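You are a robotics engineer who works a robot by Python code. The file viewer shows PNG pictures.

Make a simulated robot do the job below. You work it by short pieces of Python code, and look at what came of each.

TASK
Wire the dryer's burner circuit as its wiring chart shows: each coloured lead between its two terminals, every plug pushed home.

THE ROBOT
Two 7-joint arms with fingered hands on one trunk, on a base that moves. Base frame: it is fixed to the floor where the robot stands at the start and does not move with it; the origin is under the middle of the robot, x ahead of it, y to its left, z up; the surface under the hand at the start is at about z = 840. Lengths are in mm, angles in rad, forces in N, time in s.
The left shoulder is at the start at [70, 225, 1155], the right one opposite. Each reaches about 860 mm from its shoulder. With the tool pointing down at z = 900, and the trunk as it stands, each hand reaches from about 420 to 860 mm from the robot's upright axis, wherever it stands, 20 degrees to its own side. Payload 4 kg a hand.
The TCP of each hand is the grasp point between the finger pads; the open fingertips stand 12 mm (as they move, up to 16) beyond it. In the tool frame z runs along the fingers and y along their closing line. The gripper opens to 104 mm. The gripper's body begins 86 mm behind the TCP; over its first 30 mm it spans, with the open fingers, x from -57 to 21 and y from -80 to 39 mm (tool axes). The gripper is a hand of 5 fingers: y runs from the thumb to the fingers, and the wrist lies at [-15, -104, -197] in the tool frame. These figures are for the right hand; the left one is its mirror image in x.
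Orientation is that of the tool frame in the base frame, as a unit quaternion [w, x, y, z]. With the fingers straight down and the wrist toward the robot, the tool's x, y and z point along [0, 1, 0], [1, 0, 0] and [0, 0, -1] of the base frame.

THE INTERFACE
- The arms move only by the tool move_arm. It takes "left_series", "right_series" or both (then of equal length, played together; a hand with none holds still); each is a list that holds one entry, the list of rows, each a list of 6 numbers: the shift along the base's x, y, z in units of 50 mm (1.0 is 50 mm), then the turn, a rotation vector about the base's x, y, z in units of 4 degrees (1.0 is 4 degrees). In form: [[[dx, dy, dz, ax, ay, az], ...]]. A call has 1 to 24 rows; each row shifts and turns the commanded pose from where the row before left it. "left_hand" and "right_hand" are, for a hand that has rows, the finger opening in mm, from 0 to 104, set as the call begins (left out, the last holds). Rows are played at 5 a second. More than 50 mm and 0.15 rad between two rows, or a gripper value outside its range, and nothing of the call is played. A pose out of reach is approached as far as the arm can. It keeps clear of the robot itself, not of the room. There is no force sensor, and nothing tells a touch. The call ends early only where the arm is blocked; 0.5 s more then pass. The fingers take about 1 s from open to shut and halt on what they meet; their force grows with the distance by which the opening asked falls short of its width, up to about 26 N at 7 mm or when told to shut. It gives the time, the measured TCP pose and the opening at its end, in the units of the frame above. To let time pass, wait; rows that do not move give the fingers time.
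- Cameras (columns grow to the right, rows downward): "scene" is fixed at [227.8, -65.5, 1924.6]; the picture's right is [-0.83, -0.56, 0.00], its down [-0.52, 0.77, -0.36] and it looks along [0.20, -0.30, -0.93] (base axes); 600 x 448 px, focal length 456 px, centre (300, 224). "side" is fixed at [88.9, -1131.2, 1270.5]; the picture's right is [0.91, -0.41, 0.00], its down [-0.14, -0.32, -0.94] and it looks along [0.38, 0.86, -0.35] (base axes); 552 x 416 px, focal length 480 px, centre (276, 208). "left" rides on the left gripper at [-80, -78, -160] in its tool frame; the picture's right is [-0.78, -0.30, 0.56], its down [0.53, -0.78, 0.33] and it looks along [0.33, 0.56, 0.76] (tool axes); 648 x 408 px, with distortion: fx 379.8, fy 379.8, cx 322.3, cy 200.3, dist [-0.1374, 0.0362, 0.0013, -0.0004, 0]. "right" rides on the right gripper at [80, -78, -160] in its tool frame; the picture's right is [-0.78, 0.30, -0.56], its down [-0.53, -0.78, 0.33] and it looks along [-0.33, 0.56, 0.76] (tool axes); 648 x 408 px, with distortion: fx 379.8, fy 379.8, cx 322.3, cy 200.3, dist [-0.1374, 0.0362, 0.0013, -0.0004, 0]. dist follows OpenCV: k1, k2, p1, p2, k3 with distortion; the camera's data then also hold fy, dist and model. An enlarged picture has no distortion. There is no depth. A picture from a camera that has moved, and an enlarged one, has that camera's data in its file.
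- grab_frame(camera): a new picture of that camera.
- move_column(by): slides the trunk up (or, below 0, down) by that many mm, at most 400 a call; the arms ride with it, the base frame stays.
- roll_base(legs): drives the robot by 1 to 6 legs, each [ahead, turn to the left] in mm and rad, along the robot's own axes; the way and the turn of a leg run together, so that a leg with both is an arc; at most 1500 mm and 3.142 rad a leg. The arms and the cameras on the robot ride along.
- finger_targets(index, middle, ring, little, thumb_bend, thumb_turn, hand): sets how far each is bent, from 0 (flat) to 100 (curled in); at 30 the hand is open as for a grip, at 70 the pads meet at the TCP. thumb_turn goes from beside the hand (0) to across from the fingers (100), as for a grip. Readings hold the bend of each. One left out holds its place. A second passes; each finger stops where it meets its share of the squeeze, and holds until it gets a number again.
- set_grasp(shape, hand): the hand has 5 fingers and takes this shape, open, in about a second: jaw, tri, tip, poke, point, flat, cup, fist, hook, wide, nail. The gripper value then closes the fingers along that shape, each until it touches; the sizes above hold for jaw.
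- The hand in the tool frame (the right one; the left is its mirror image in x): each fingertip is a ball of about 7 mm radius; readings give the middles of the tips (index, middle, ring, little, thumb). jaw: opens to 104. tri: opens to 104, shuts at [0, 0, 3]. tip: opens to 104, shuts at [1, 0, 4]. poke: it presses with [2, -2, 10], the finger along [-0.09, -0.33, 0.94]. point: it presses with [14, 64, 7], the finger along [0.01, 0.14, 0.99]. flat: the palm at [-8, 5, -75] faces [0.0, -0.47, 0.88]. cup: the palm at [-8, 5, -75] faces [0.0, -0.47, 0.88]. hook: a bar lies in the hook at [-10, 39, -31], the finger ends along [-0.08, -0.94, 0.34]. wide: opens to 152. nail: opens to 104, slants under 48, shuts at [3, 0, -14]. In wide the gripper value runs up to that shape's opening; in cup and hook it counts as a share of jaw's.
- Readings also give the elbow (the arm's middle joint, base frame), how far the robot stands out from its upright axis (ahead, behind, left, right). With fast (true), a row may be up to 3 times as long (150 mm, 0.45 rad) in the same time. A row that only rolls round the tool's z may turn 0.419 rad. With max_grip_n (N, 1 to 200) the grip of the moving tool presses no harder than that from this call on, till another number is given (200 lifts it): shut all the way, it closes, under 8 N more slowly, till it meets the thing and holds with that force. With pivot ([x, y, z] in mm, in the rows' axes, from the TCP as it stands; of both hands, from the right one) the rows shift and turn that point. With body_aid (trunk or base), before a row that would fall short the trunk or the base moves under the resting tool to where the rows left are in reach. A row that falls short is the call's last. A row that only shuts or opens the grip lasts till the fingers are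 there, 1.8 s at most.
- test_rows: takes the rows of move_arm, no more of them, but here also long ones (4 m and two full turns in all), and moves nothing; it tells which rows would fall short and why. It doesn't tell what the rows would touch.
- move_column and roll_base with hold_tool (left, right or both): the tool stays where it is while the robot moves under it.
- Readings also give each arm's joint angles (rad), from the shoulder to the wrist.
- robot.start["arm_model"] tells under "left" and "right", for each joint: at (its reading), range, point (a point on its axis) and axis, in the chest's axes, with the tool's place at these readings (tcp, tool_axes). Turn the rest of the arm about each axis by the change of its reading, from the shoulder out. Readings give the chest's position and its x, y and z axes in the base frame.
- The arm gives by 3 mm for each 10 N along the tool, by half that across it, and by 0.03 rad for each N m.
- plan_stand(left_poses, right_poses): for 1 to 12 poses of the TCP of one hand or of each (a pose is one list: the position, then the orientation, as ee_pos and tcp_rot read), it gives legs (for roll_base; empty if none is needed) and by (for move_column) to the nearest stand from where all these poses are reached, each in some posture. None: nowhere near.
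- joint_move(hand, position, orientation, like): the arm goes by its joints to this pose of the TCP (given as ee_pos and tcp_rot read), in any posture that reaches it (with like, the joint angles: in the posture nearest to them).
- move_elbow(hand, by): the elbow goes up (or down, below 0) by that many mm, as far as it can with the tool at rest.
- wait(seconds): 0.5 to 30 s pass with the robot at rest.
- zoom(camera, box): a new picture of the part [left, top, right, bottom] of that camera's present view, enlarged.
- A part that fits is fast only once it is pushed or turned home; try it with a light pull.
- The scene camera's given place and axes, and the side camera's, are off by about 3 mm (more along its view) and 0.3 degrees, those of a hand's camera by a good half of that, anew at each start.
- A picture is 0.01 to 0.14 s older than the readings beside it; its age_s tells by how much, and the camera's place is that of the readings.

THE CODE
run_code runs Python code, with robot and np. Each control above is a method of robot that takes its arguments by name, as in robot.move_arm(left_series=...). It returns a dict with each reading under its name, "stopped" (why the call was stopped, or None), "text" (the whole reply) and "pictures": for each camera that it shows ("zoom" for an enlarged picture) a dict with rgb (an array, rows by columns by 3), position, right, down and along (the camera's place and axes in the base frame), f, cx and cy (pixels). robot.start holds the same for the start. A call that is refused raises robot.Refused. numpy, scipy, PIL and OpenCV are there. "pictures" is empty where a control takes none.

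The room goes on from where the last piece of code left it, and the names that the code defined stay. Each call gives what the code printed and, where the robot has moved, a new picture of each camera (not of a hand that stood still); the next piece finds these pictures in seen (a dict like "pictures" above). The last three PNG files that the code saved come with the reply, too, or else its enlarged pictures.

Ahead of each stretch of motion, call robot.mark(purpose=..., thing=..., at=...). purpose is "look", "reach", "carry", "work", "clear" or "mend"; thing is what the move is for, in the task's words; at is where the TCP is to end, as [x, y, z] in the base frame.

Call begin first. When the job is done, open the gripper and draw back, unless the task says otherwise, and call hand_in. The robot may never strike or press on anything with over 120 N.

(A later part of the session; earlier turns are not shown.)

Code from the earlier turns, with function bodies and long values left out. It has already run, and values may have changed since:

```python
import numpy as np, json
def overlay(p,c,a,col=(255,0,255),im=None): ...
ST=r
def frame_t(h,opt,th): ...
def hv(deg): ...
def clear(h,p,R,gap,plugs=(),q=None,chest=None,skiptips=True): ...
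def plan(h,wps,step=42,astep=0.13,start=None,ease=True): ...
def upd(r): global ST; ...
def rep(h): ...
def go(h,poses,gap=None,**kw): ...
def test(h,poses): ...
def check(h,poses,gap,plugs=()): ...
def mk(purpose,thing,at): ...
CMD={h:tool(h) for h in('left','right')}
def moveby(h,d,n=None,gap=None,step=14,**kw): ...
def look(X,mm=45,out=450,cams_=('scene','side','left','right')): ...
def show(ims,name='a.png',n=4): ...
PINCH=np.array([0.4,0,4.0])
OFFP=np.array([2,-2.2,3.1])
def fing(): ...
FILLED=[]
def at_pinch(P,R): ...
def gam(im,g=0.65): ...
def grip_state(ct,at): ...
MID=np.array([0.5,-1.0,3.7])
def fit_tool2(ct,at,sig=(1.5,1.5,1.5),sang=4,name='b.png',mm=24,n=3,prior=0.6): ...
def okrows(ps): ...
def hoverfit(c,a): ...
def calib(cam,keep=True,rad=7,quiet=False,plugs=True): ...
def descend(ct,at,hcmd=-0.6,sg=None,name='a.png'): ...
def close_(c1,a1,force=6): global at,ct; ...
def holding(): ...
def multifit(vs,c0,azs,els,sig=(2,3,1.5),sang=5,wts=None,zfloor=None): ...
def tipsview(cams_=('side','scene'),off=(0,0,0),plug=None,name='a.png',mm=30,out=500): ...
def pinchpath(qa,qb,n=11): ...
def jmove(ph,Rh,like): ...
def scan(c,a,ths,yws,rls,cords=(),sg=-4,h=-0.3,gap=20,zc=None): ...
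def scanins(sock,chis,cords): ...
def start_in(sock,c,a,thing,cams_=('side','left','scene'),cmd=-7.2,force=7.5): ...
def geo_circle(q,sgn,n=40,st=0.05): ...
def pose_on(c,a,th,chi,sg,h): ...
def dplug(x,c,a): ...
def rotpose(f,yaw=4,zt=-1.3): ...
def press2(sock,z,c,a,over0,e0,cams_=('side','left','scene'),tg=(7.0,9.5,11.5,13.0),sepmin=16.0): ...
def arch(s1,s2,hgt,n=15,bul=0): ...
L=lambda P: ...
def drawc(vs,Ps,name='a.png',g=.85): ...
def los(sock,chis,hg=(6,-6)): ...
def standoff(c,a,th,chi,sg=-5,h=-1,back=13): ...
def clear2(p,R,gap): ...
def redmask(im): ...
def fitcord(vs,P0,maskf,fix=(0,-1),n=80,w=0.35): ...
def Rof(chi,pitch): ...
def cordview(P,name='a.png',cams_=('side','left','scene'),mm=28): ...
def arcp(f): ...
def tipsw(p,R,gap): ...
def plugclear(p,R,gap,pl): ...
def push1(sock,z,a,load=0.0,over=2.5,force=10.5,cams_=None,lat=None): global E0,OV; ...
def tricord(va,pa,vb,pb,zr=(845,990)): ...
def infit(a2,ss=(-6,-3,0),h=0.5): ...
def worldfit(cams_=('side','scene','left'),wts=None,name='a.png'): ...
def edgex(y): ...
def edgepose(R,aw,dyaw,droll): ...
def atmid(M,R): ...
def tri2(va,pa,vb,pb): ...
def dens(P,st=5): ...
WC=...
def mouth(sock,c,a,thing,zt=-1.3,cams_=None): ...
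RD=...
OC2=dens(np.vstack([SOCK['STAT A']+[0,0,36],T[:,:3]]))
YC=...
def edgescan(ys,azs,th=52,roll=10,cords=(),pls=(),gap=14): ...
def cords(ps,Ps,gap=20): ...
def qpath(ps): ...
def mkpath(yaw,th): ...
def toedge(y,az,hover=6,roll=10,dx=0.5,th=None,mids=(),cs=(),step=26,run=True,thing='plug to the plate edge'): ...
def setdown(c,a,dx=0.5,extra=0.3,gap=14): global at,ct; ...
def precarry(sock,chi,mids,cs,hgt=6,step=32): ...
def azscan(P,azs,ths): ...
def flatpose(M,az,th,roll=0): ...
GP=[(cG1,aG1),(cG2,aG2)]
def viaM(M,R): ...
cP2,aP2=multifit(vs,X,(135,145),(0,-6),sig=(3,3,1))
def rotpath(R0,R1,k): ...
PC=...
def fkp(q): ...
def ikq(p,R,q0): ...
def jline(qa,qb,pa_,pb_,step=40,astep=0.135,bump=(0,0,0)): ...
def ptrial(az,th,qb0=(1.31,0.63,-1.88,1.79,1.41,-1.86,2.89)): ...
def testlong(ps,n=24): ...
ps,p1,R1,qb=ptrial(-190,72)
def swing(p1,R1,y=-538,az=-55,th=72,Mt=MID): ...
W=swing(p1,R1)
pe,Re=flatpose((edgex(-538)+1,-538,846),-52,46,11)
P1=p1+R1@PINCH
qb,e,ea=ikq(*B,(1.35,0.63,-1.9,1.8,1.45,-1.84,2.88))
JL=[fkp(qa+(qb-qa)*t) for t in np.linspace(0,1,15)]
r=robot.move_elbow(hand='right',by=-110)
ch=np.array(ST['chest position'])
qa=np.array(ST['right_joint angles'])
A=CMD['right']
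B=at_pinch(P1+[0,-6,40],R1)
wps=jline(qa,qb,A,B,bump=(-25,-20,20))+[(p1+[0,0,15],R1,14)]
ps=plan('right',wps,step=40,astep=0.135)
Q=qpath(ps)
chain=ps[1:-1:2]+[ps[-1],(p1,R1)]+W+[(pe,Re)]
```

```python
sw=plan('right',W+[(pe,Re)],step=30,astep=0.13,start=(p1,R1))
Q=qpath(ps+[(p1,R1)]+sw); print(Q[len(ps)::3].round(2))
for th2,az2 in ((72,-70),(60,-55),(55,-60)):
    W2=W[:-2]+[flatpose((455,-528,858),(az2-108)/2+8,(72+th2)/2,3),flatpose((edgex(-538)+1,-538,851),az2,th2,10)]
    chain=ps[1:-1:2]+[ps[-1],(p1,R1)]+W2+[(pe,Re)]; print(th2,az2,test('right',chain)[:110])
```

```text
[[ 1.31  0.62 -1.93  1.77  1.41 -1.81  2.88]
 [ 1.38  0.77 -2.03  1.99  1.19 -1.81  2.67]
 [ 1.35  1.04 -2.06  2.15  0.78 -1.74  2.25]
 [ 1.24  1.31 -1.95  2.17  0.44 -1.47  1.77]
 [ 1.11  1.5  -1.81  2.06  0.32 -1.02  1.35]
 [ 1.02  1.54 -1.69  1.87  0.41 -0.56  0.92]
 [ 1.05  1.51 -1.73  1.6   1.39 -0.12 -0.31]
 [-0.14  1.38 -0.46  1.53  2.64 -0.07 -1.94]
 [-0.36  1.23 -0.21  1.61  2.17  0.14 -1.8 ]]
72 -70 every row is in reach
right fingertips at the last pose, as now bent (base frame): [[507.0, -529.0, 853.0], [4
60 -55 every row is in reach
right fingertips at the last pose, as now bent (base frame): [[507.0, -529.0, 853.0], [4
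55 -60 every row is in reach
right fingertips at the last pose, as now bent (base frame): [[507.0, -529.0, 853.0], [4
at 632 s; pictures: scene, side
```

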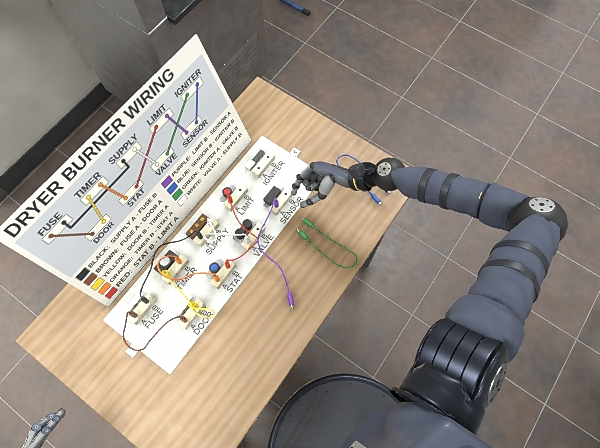

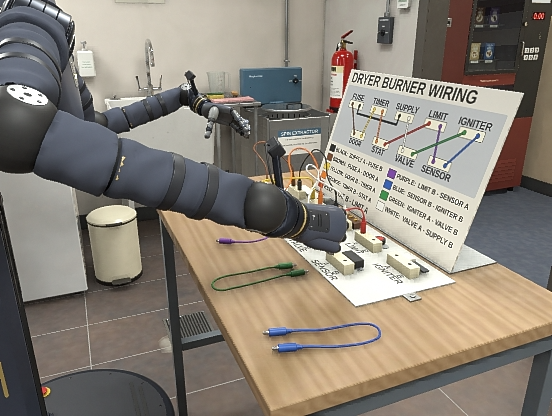

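```python
if okrows(ps[:24]):
    go('right',ps); fing(); print(np.round(ST['right_joint angles'],2))
    ct,at=hoverfit(cP2,aP2)
```

```text
t=638.9 right at [ 374.8 -236.5  868.3] err [-1.47  0.62  1.03] rot [ 0.24 -0.34 -0.04] gap 22.1 chest z 1264.6 elbow [330.4, -410.9, 1177.4] stopped None
  tips [-0.3, 18.9, 3.5] [0.1, -19.6, 3.3] gap 22.1 pinchCMD [ 375.43 -236.97  863.35]
[ 1.26  0.65 -1.82  1.8   1.37 -1.9   2.89]
{'s': -5.1, 'h': 17.3, 'lat': -3.1, 'sep': 38.5, 'th': 66.0, 'skew': -33.3} 0.25 offset [ 0.    0.9  -0.54]
at 639 s; pictures: scene, right, side, b.png
```

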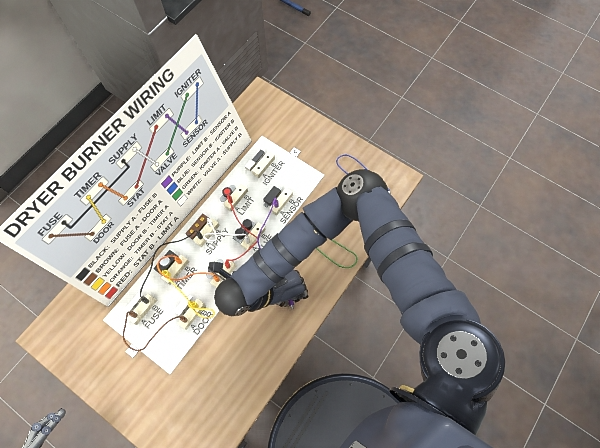

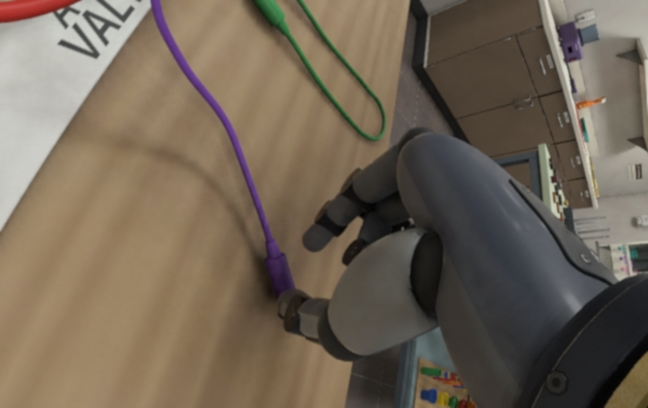

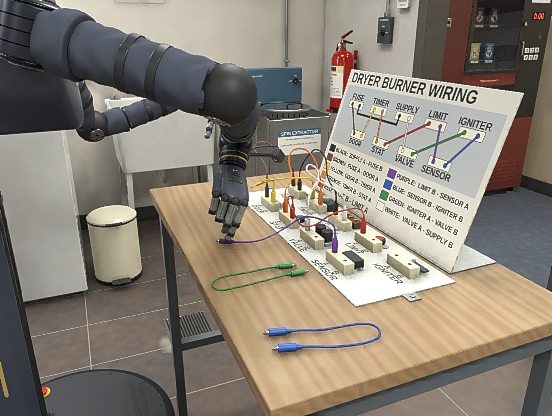

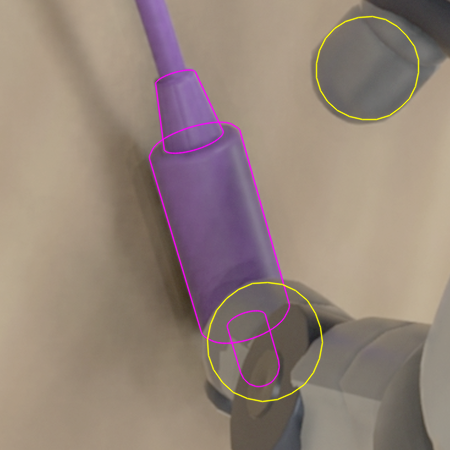

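```python
c1,a1,g=descend(ct,at,hcmd=1.2,sg=-3.3,name='b.png'); fing(); tipsview(('side',),plug=(cP2,aP2),mm=26,out=650)
```

```text
t=639.9 right at [ 376.6 -237.4  853.3] err [ 0.23 -1.    1.66] rot [ 0.13 -0.34 -0.02] gap 22.1 chest z 1265.5 elbow [338.0, -405.0, 1175.8] stopped None
down {'s': -5.0, 'h': 2.4, 'lat': -2.7, 'sep': 37.2, 'th': 65.2, 'skew': -32.2} 0.23
  tips [-0.4, 17.6, 4.1] [0.1, -19.6, 3.3] gap 22.1 pinchCMD [ 375.53 -236.25  847.72]
at 640 s; pictures: scene, right, side, b.png, a.png
```

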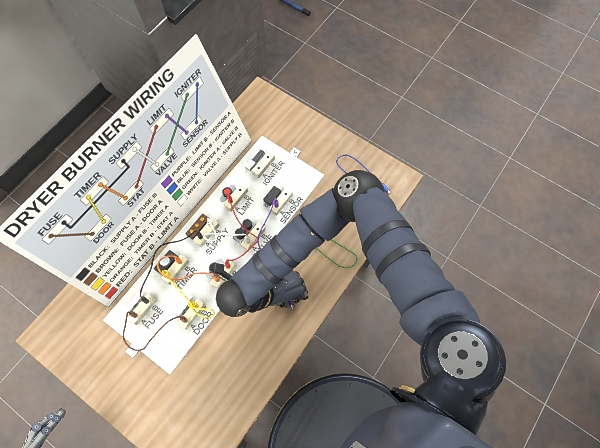

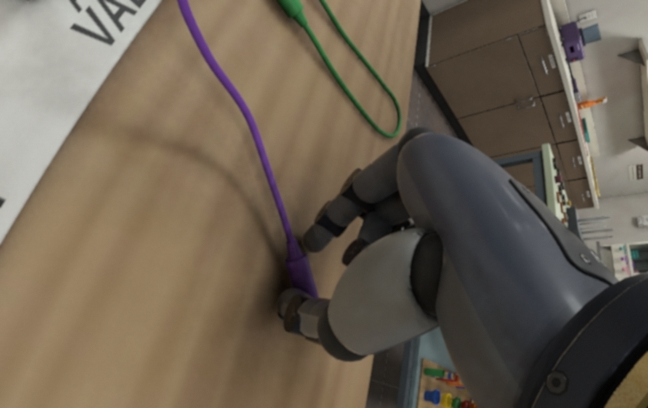

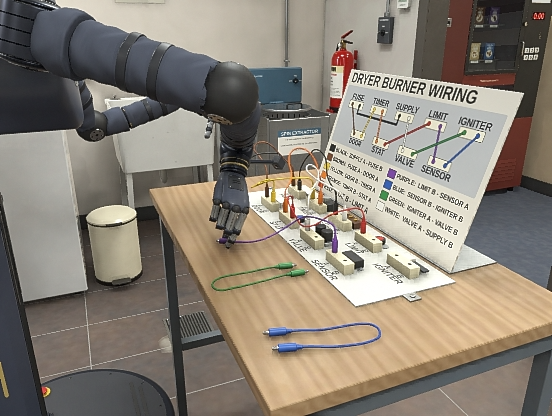

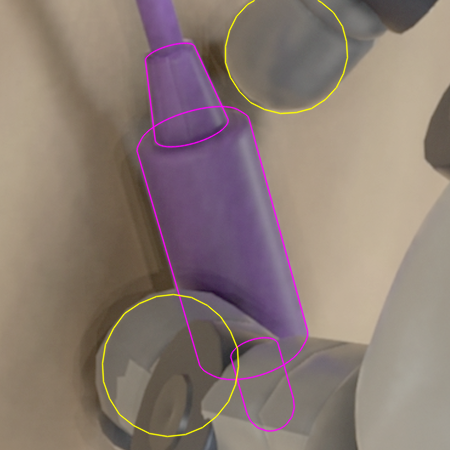

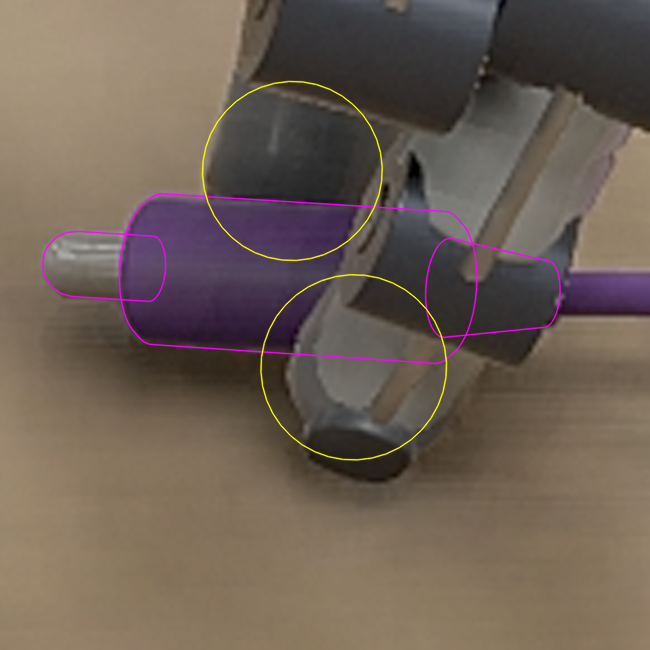

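```python
d=hv(136.5)*2.6+[0,0,-0.7]; moveby('right',d,1)
g=close_(c1-CMD['right'][1].T@d,a1,4.5); tipsview(('side',),mm=26,out=650)
```

```text
t=640.6 right at [ 374.8 -234.9  852.1] err [ 0.31 -0.29  1.16] rot [ 0.11 -0.33 -0.13] gap 25.3 chest z 1265.5 elbow [336.3, -401.0, 1174.5] stopped None
t=641.5 right at [ 374.7 -234.4  851.8] err [0.21 0.21 0.86] rot [ 0.25 -0.23 -0.04] gap 18.4 chest z 1265.5 elbow [334.3, -404.3, 1175.1] stopped None
  tips [0.7, 12.1, 3.0] [0.5, -12.9, 1.3] gap 18.4 pinchCMD [ 373.65 -234.46  847.02]
closed {'s': -2.3, 'h': 2.1, 'lat': -0.3, 'sep': 25.1, 'th': 69.3, 'skew': -10.5} 0.22
at 641 s; pictures: scene, right, side, b.png, a.png
```

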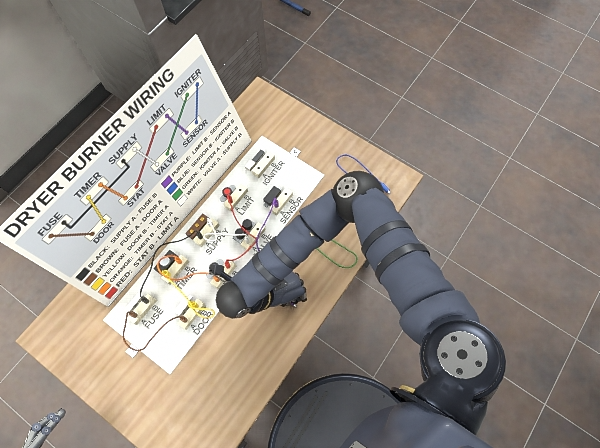

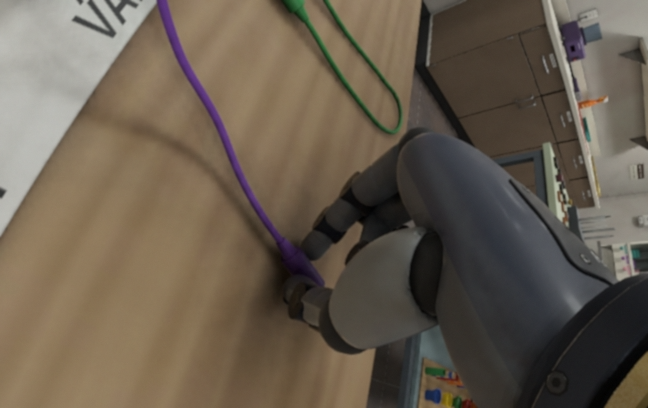

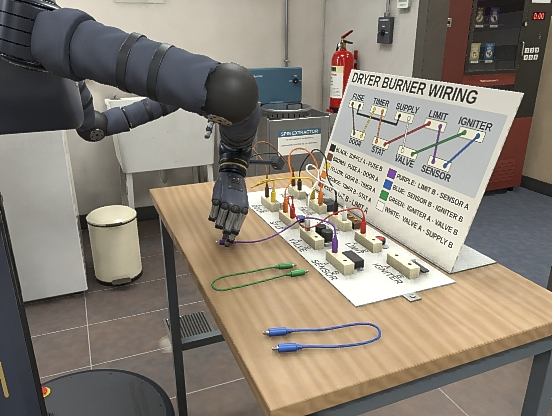

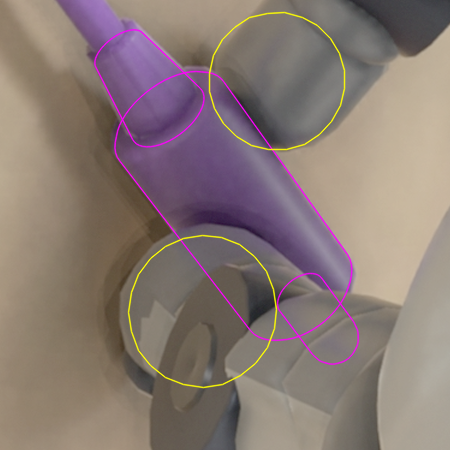

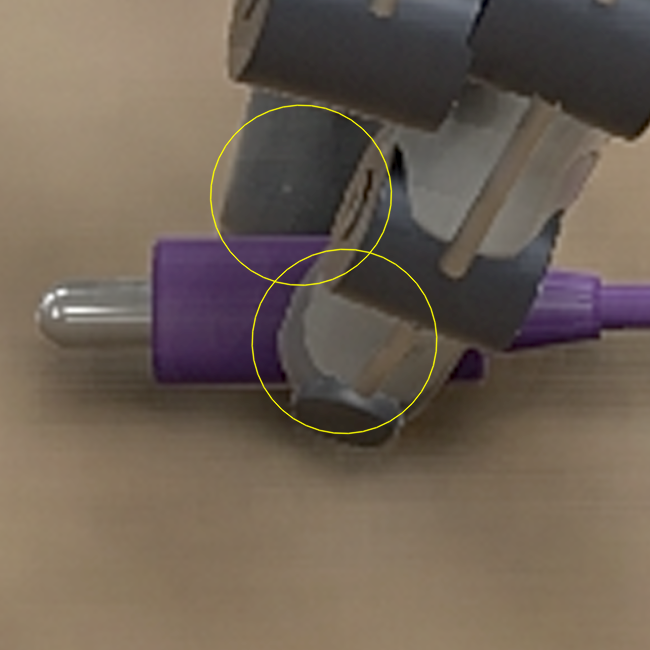

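```python
moveby('right',[0,0,0.9],3,gap=0,max_grip_n=4.5); fing()
ct,at,s_=fit_tool2(ct,at,(1.3,1.3,1.3),4,'b.png',mm=22); g=grip_state(ct,at); print(g,round(s_,2))
```

```text
t=642.6 right at [ 375.4 -235.5  852.2] err [ 0.91 -0.89  0.36] rot [ 0.25 -0.23 -0.04] gap 13.1 chest z 1265.5 elbow [332.8, -402.4, 1177.9] stopped None
  tips [0.7, 12.1, 3.0] [0.4, -12.0, 1.8] gap 13.1 pinchCMD [ 373.65 -234.46  847.92]
{'s': -2.2, 'h': 2.6, 'lat': -1.2, 'sep': 24.1, 'th': 76.0, 'skew': -15.1} 0.21
at 643 s; pictures: scene, right, side, b.png
```

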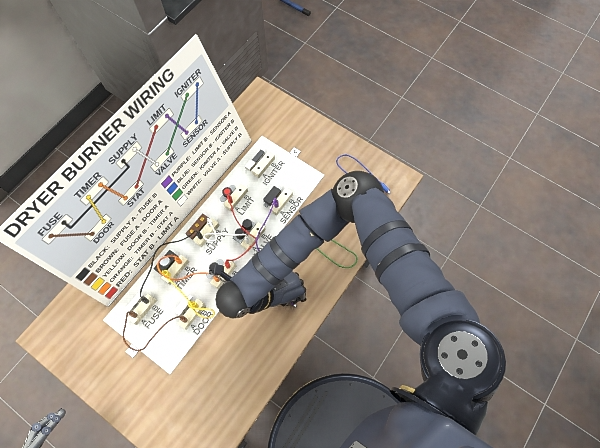

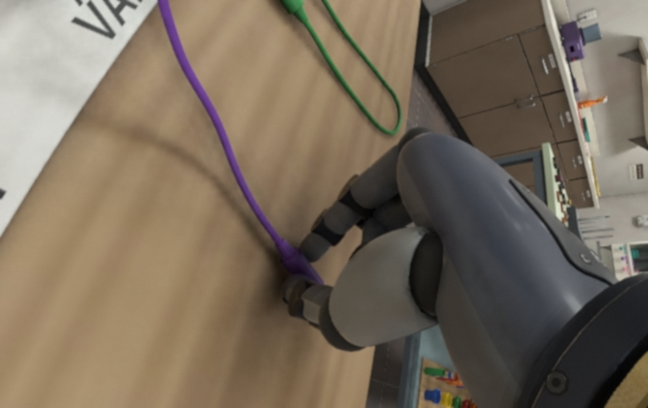

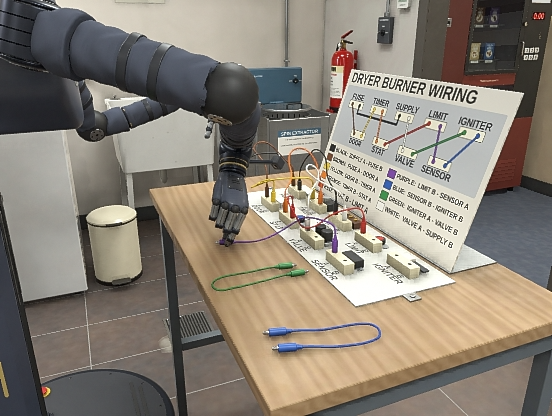

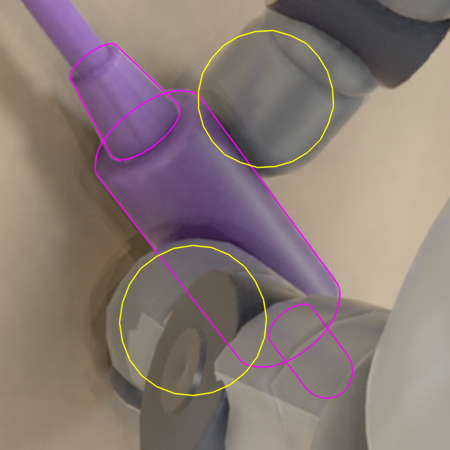

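```python
moveby('right',[0,0,0.9],4); fing()
ct,at,s_=fit_tool2(ct,at,(1.3,1.3,1.3),4,'b.png',mm=22); g=grip_state(ct,at); print(g,round(s_,2)); print({k:v for k,v in ST.items() if 'right' in k and ('bend' in k or 'finger' in k and 'tips' not in k)})
tipsview(('side',),mm=26,out=650)
```

```text
t=643.6 right at [ 373.8 -235.3  852.9] err [-0.69 -0.69  0.16] rot [ 0.25 -0.23 -0.04] gap 13.8 chest z 1262.6 elbow [336.0, -401.2, 1180.9] stopped None
  tips [0.7, 12.1, 3.0] [0.4, -12.0, 1.8] gap 13.8 pinchCMD [ 373.65 -234.46  848.82]
{'s': -2.2, 'h': 2.7, 'lat': -1.4, 'sep': 24.1, 'th': 75.2, 'skew': -14.4} 0.22
{'right_finger_gap': 13.8, 'right_bend': [67.0, 97.0, 99.0, 100.0, 66.0, 100.0]}
at 644 s; pictures: scene, side, b.png, a.png
```

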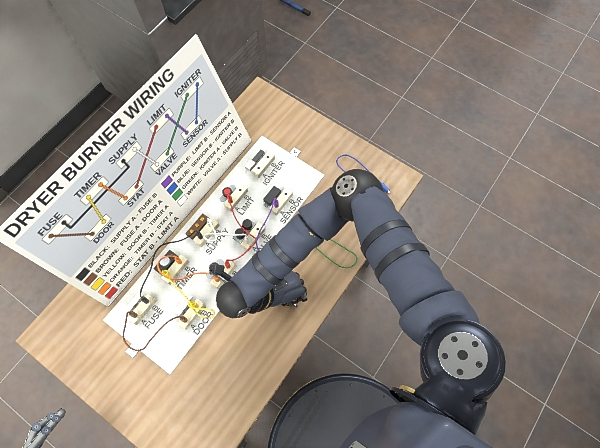

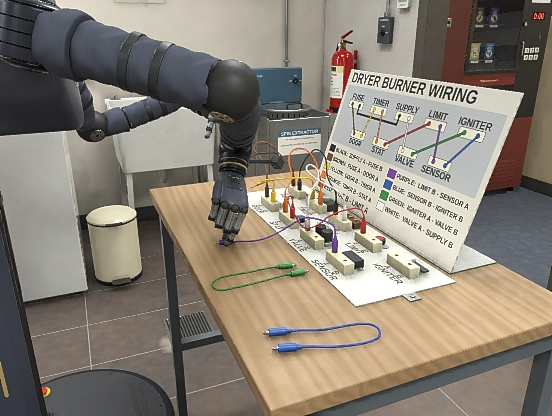

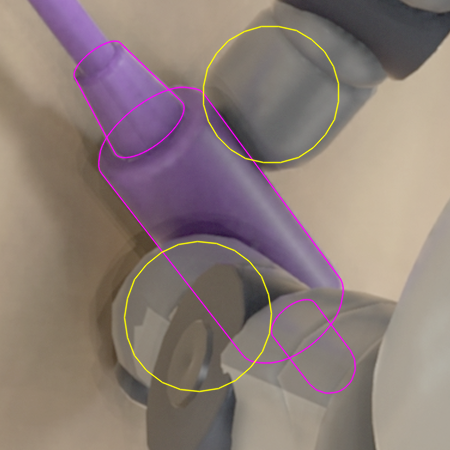

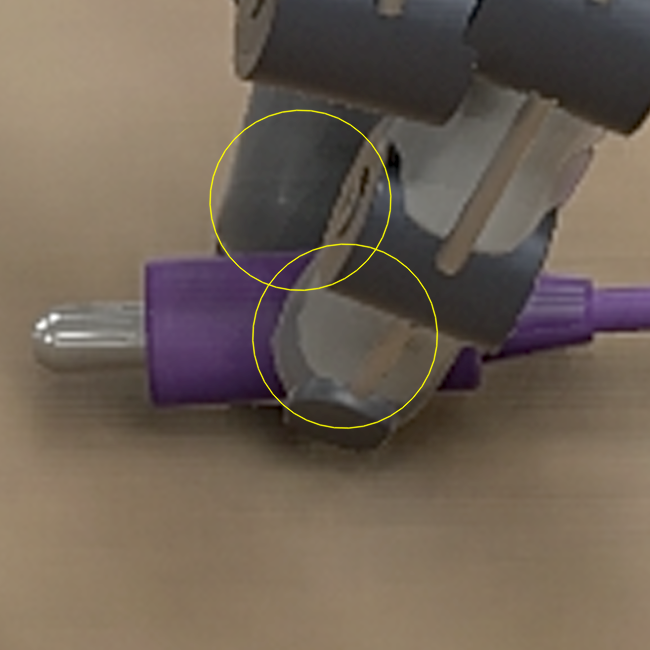

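```python
p,R=CMD['right']; mk('carry','second purple plug to the plate edge',[490,-532,854])
go('right',[(p+[0,0,k],R) for k in (1.2,3,6)]); fing()
ct,at,s_=fit_tool2(ct,at,(1.3,1.3,1.3),4,'b.png',mm=22); g=grip_state(ct,at); print(g,round(s_,2))
tipsview(('side',),mm=26,out=650)
```

```text
t=644.7 right at [ 372.5 -235.1  860.4] err [-1.99 -0.49  1.66] rot [ 0.25 -0.23 -0.04] gap 12.8 chest z 1262.6 elbow [334.4, -402.3, 1183.4] stopped None
  tips [1.2, 9.8, 3.1] [0.4, -9.8, 2.6] gap 12.8 pinchCMD [ 373.65 -234.46  854.82]
{'s': -1.6, 'h': 5.9, 'lat': -2.2, 'sep': 19.6, 'th': 73.6, 'skew': -22.3} 0.17
at 645 s; pictures: scene, right, side, b.png, a.png
```

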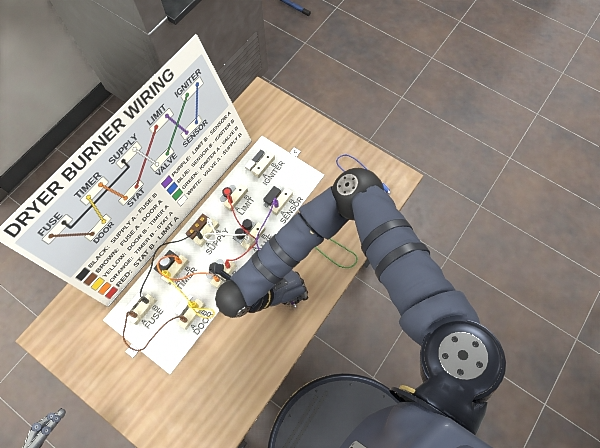

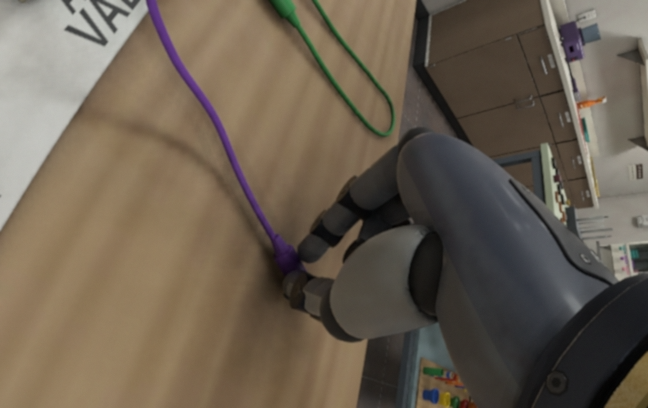

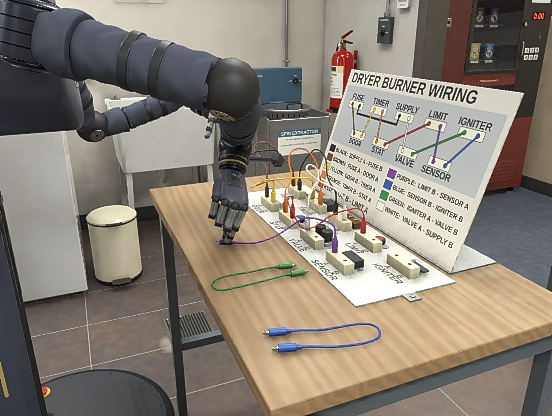

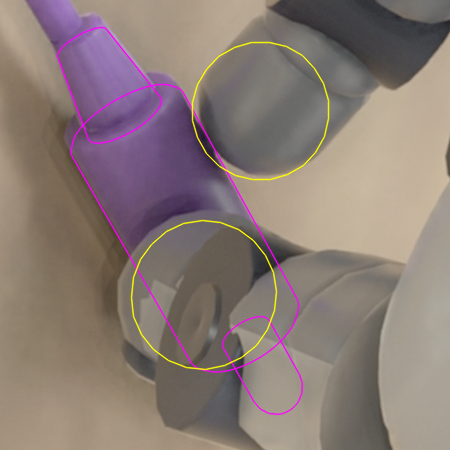

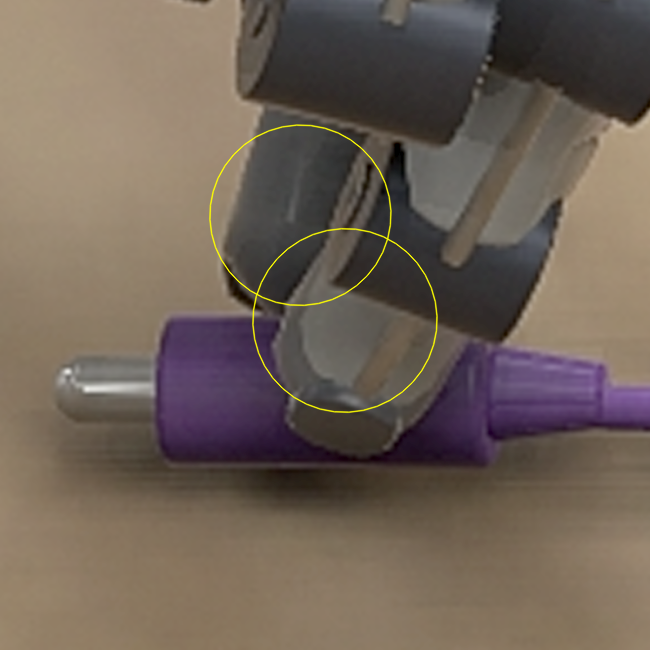

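```python
mk('mend','second purple plug',CMD['right'][0]-[0,0,7])
moveby('right',[0,0,0],1,gap=19); fing()
vs=look(cP2,30,450,('side','scene')); c,a=multifit(vs,cP2+[0,0,-0.5],(145,155),(0,-4),sig=(2,1.2,0.8),wts=[1,0.1])
ct,at,s_=fit_tool2(ct,at,(1.5,1.5,1.5),5,'b.png',mm=26); g=grip_state(ct,at); print(g,round(s_,2))
p,R=CMD['right']; print('from hand',p-OFFP+R@ct,np.degrees(np.arctan2(*(R@at)[[1,0]])),np.degrees(np.arcsin((R@at)[2])))
show([overlay(q,c,a,im=gam(q['rgb'],.8)) for q in vs],'a.png')
```

```text
t=645.7 right at [ 372.5 -235.1  860.4] err [-1.99 -0.49  1.66] rot [ 0.25 -0.23 -0.04] gap 20.3 chest z 1262.6 elbow [334.4, -402.3, 1183.4] stopped None
  tips [0.3, 16.7, 4.0] [0.3, -18.3, 3.2] gap 20.3 pinchCMD [ 373.65 -234.46  854.82]
   [ 372.24 -232.51  841.26] az 147.1 el -3.6 0.107
   [ 372.18 -232.53  841.17] az 146.7 el -3.7 0.105
   [ 372.18 -232.57  841.21] az 146.5 el -3.9 0.104
{'s': 0.4, 'h': 5.6, 'lat': 3.4, 'sep': 35.0, 'th': 66.9, 'skew': -26.2} 0.27
from hand [ 370.55 -234.61  846.33] 143.74197630649076 -4.561186552257756
at 646 s; pictures: scene, right, side, b.png, a.png
```

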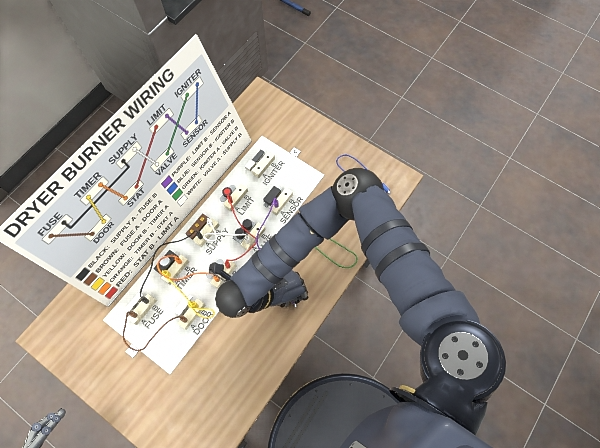

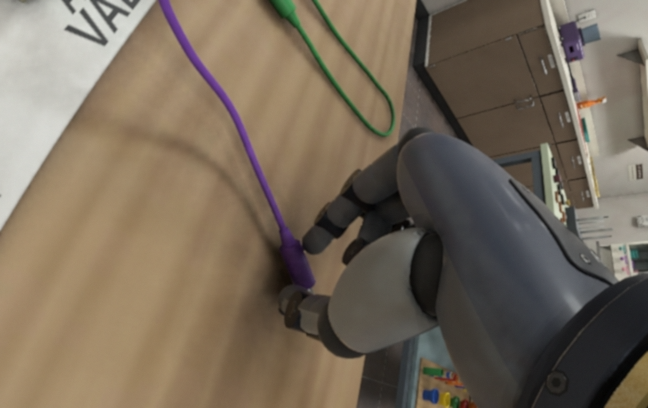

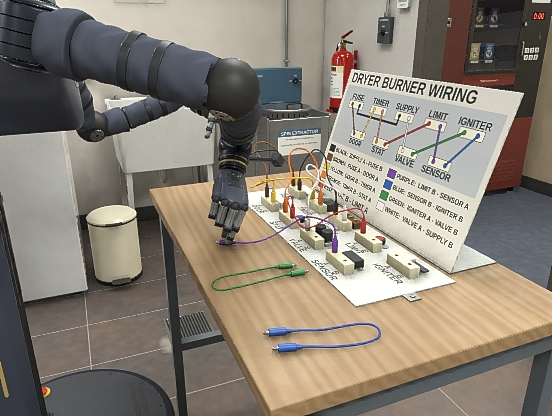

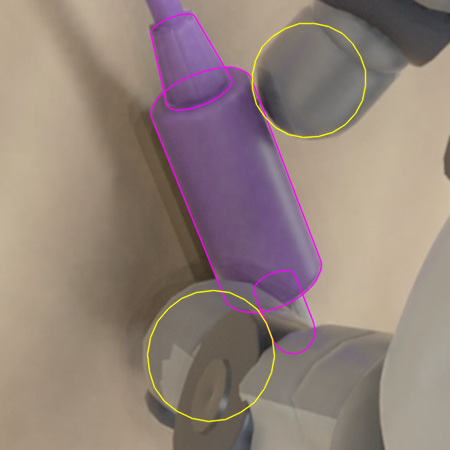

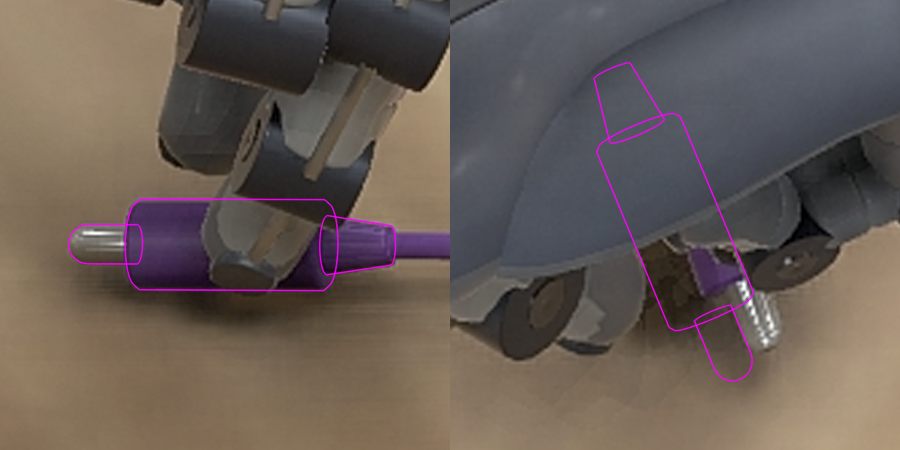

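```python
p,R=CMD['right']; cw=p-OFFP+R@ct; aw=R@at; M=cw+aw*(-2.0)+[0,-1.5,0]; M[2]=846.6
pA=flatpose(M,-190,72,0); pB=flatpose((M[0]-10,M[1]-25,846.6),-190,70,0); pC=flatpose((349,-298,846.3),-189,66,0)
ps=plan('right',[pA+(4,),pB+(14,),pC+(16,)],step=14,astep=0.1,ease=False); print(check('right',ps,19,FILLED),cords(ps,(RD,YC,OC2)),qpath(ps)[-1].round(2))
if okrows(ps):
    go('right',ps); fing()
    a0=CMD['right'][1].T@hv(160); c0=MID+a0*2+frame_t('right','B',66)[1]*3+[0,-3,0]
    ct,at,s_=fit_tool2(c0,a0,(2.5,2.5,2),8,'b.png',mm=26); g=grip_state(ct,at); print(g,round(s_,2)); tipsview(('side',),mm=26,out=650)
```

```text
(7, 0.11, {'table': (10.8, 1, 6), 'chart': (210.3, 22, 1), 'blocks': (88.5, 22, 6), 'plugs': (58.0, 22, 5)}) [(28.4, 6), (80.9, 0), (44.4, 1)] [ 1.33  0.78 -1.99  1.81  1.4  -1.79  2.71]
t=648.3 right at [ 350.5 -302.4  852.7] err [-1.38 -1.05 -0.28] rot [ 0.07 -0.28  0.07] gap 18.8 chest z 1262.6 elbow [301.3, -451.1, 1191.4] stopped None
  tips [0.2, 14.1, 4.3] [-0.3, -15.2, 3.3] gap 18.8 pinchCMD [ 350.63 -301.15  849.17]
{'s': 0.1, 'h': 0.9, 'lat': 0.5, 'sep': 29.3, 'th': 62.0, 'skew': -5.6} 0.21
at 649 s; pictures: scene, right, side, b.png, a.png
```

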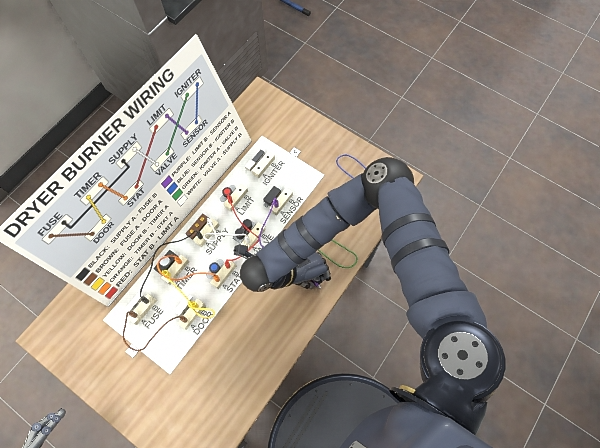

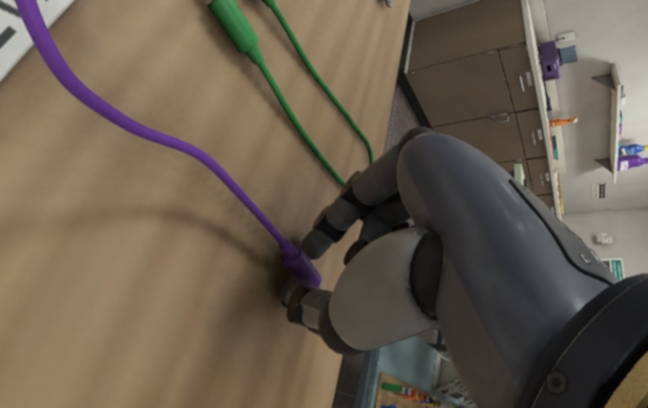

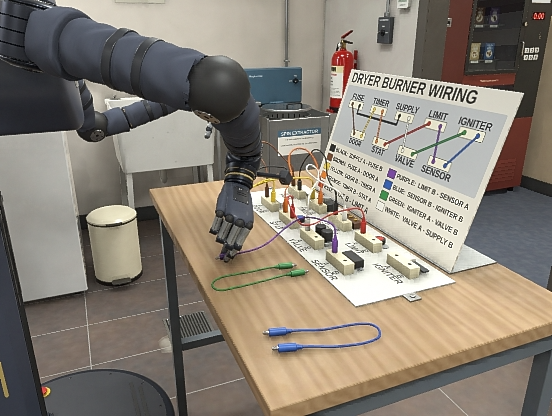

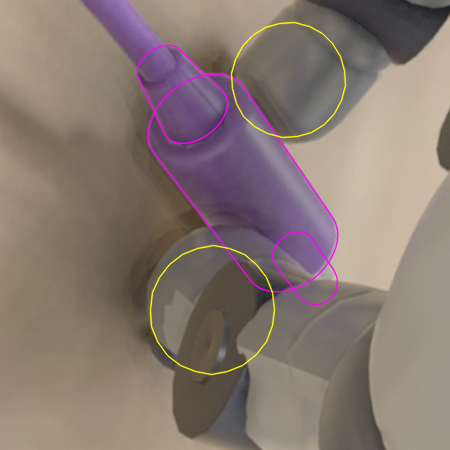

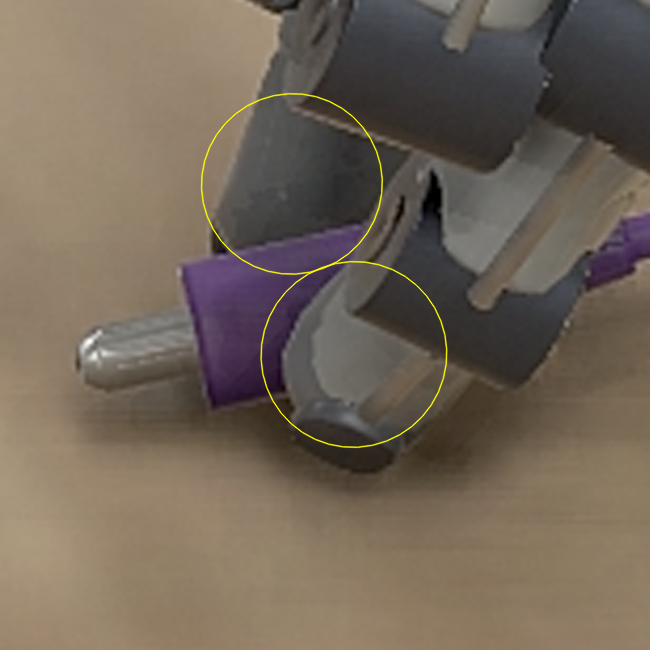

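```python
p,R=CMD['right']; aw=R@at; print('el',np.degrees(np.arcsin(aw[2])))
d=-hv(167)*5.0+[0,0,-0.3]; moveby('right',d,2)
c1,a1,s_=fit_tool2(ct-R.T@d,at,(1.3,1.3,1.3),5,'a.png',mm=24); print(grip_state(c1,a1),round(s_,2))
g=close_(c1,a1,5.5); print(ST['right_bend'],ct+at*g['s'])
tipsview(('side',),mm=26,out=650)
```

```text
el -3.9387412977876326
t=649.4 right at [ 356.3 -304.   852.6] err [-0.45 -1.52 -0.08] rot [ 0.05 -0.28 -0.04] gap 18.7 chest z 1262.6 elbow [304.8, -447.4, 1189.4] stopped None
{'s': -2.8, 'h': 2.8, 'lat': -0.2, 'sep': 33.1, 'th': 61.4, 'skew': 0.8} 0.31
t=651.1 right at [ 356.3 -303.8  852.9] err [-0.45 -1.32  0.22] rot [-0.06 -0.27 -0.02] gap 7.4 chest z 1262.6 elbow [304.8, -447.4, 1189.4] stopped None
  tips [1.1, 11.3, 4.4] [-0.3, -12.1, 3.3] gap 7.4 pinchCMD [ 355.5  -302.28  848.87]
closed {'s': -2.0, 'h': 3.0, 'lat': 1.1, 'sep': 23.5, 'th': 63.1, 'skew': 1.6} 0.24
[66.0, 95.0, 98.0, 99.0, 67.0, 100.0] [1.83 0.48 6.6 ]
at 651 s; pictures: scene, right, side, b.png, a.png
```

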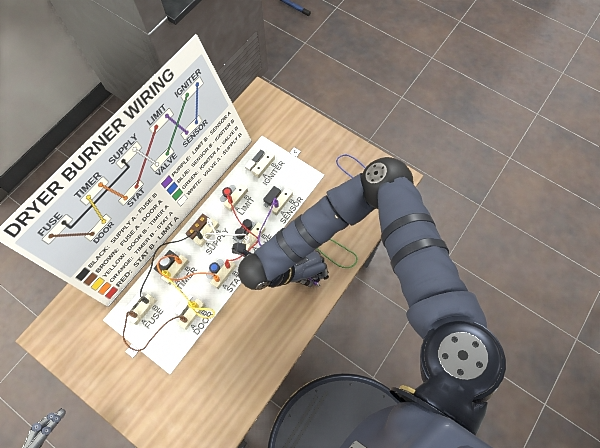

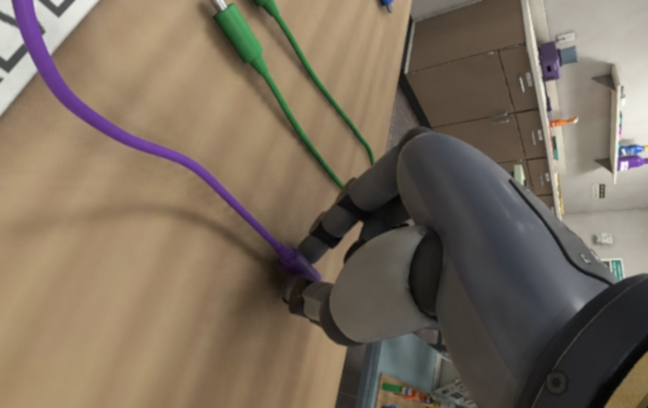

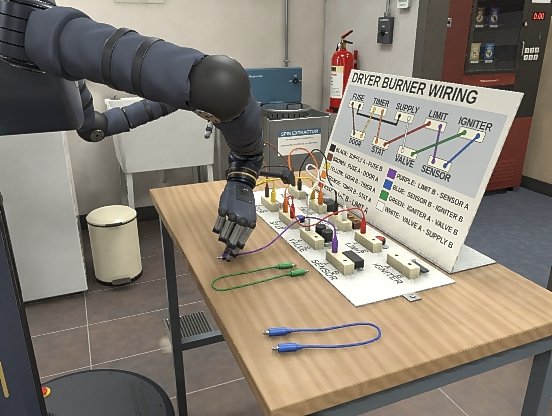

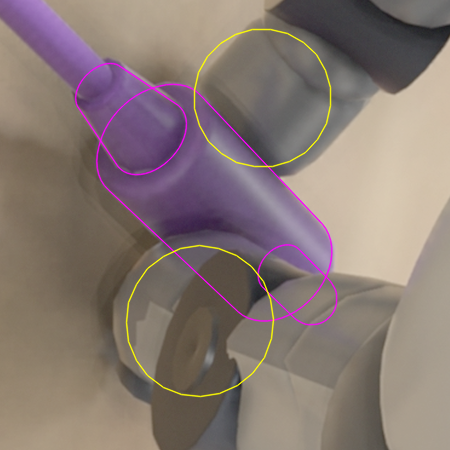

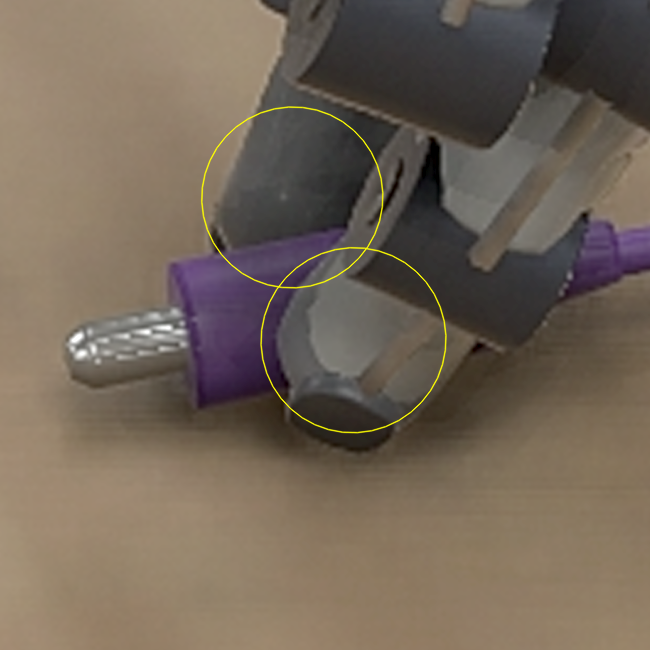

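```python
Mt=ct+at*g['s']; th=65
def viaM(M,R): return np.array(M,float)+OFFP-R@Mt,R
def Rf(az,th,roll=0): return flatpose((0,0,0),az,th,roll)[1]
p,R=CMD['right']; M0=p-OFFP+R@Mt; ye=-528
W=[viaM(M0+[0,-2,6],R)+(6,),viaM((352,-335,858),Rf(-178,th)),viaM((362,-402,860),Rf(-150,th)),viaM((402,-472,860),Rf(-116,th)),viaM((458,-516,856),Rf(-86,th,6)),viaM((edgex(ye)+2.0,ye,851),Rf(-73,th,10))+(20,),viaM((edgex(ye)+3.0,ye,846.9),Rf(-72,th,10))+(4,)]
ps=plan('right',W,step=34,astep=0.135,ease=False); print(len(ps),check('right',ps,12,FILLED),cords(ps,(RD,WC,OC2),12),[min(plugclear(p-OFFP,R,12,q)[0] for p,R in ps) for q in GP]); print(qpath(ps)[[5,10,-1]].round(2))
pe,Re=flatpose((edgex(ye)+2,ye,846),-72,46,10); print(test('right',ps+[(pe,Re)])[:200])
```

```text
18 (18, 0.18, {'table': (15.4, 1, 0), 'chart': (188.1, 1, 17), 'blocks': (30.9, 2, 17), 'plugs': (62.3, 22, 0)}) [(33.2, 0), (32.0, 0), (69.9, 0)] [42.6, 31.7]
[[ 1.35  1.05 -2.03  2.02  0.85 -1.76  2.11]
 [ 1.18  1.35 -1.86  2.04  0.37 -1.31  1.44]
 [ 0.87  1.46 -1.6   1.67 -0.22 -0.32  1.32]]
every row is in reach
right fingertips at the last pose, as now bent (base frame): [[505.0, -527.0, 850.0], [475.0, -504.0, 893.0], [470.0, -512.0, 910.0], [468.0, -516.0, 922.0], [483.0, -534.0, 848.
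at 651 s; pictures: scene, side
```

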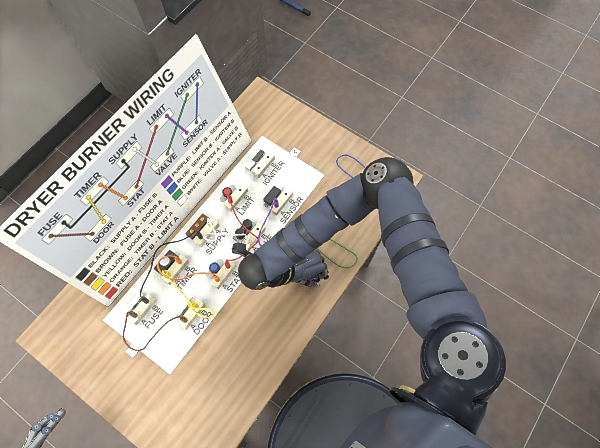

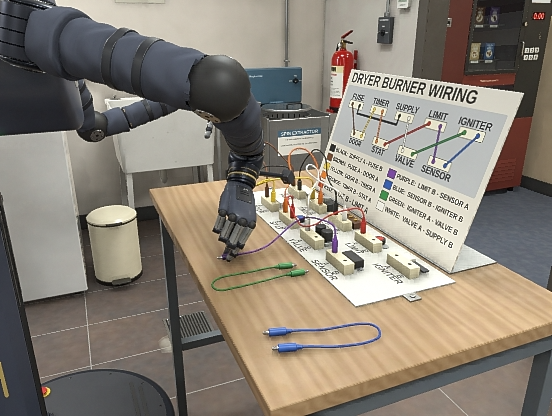

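```python
W[-2]=viaM((edgex(ye)-6,ye+3,853),Rf(-75,th,9))+(24,); W[-1]=viaM((edgex(ye)+2.5,ye,849),Rf(-72,th,10))+(6,)
ps=plan('right',W,step=34,astep=0.135,ease=False)
if okrows(ps):
    mk('carry','second purple plug to the plate edge',ps[-1][0]); go('right',ps); fing(); print(np.round(ST['right_joint angles'],2))
    ct,at,s_=fit_tool2(ct,at,(1.5,1.5,1.5),6,'b.png',mm=22); g=grip_state(ct,at); print(g,round(s_,2))
    calib('left'); c,a=worldfit(('side','left','scene'),wts=[1,0.6,0.3]); print(edgex(c[1]))
```

```text
t=655.2 right at [ 490.6 -529.5  858.6] err [-0.93  0.13 -0.07] rot [ 0.36  0.21 -0.23] gap 6.6 chest z 1262.2 elbow [119.8, -553.9, 1241.8] stopped None
  tips [1.1, 11.3, 4.4] [0.7, -11.8, 2.6] gap 6.6 pinchCMD [ 492.57 -530.69  854.94]
[ 1.34  1.45 -2.1   1.68 -0.3  -0.33  1.45]
{'s': -2.0, 'h': 3.5, 'lat': 1.1, 'sep': 23.2, 'th': 61.7, 'skew': -1.0} 0.31
calib left [-0.14 -0.05  0.03  0.01 -0.02  0.  ] {'LIMIT B': 0.1, 'IGNITER B': 0.1, 'FUSE A*': 0.2, 'DOOR A*': 0.1, 'SUPPLY A*': 0.1, 'FUSE B*': 0.2, 'TIMER A*': 0.9, 'STAT A*': 0.3, 'TIMER B*': 0.5}
world [ 491.7  -529.53  849.69] az -71.1 el -5.0 d [-0.34 -0.29  1.11] 0.13
488.91016524115463
at 655 s; pictures: scene, right, side, b.png, a.png
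```

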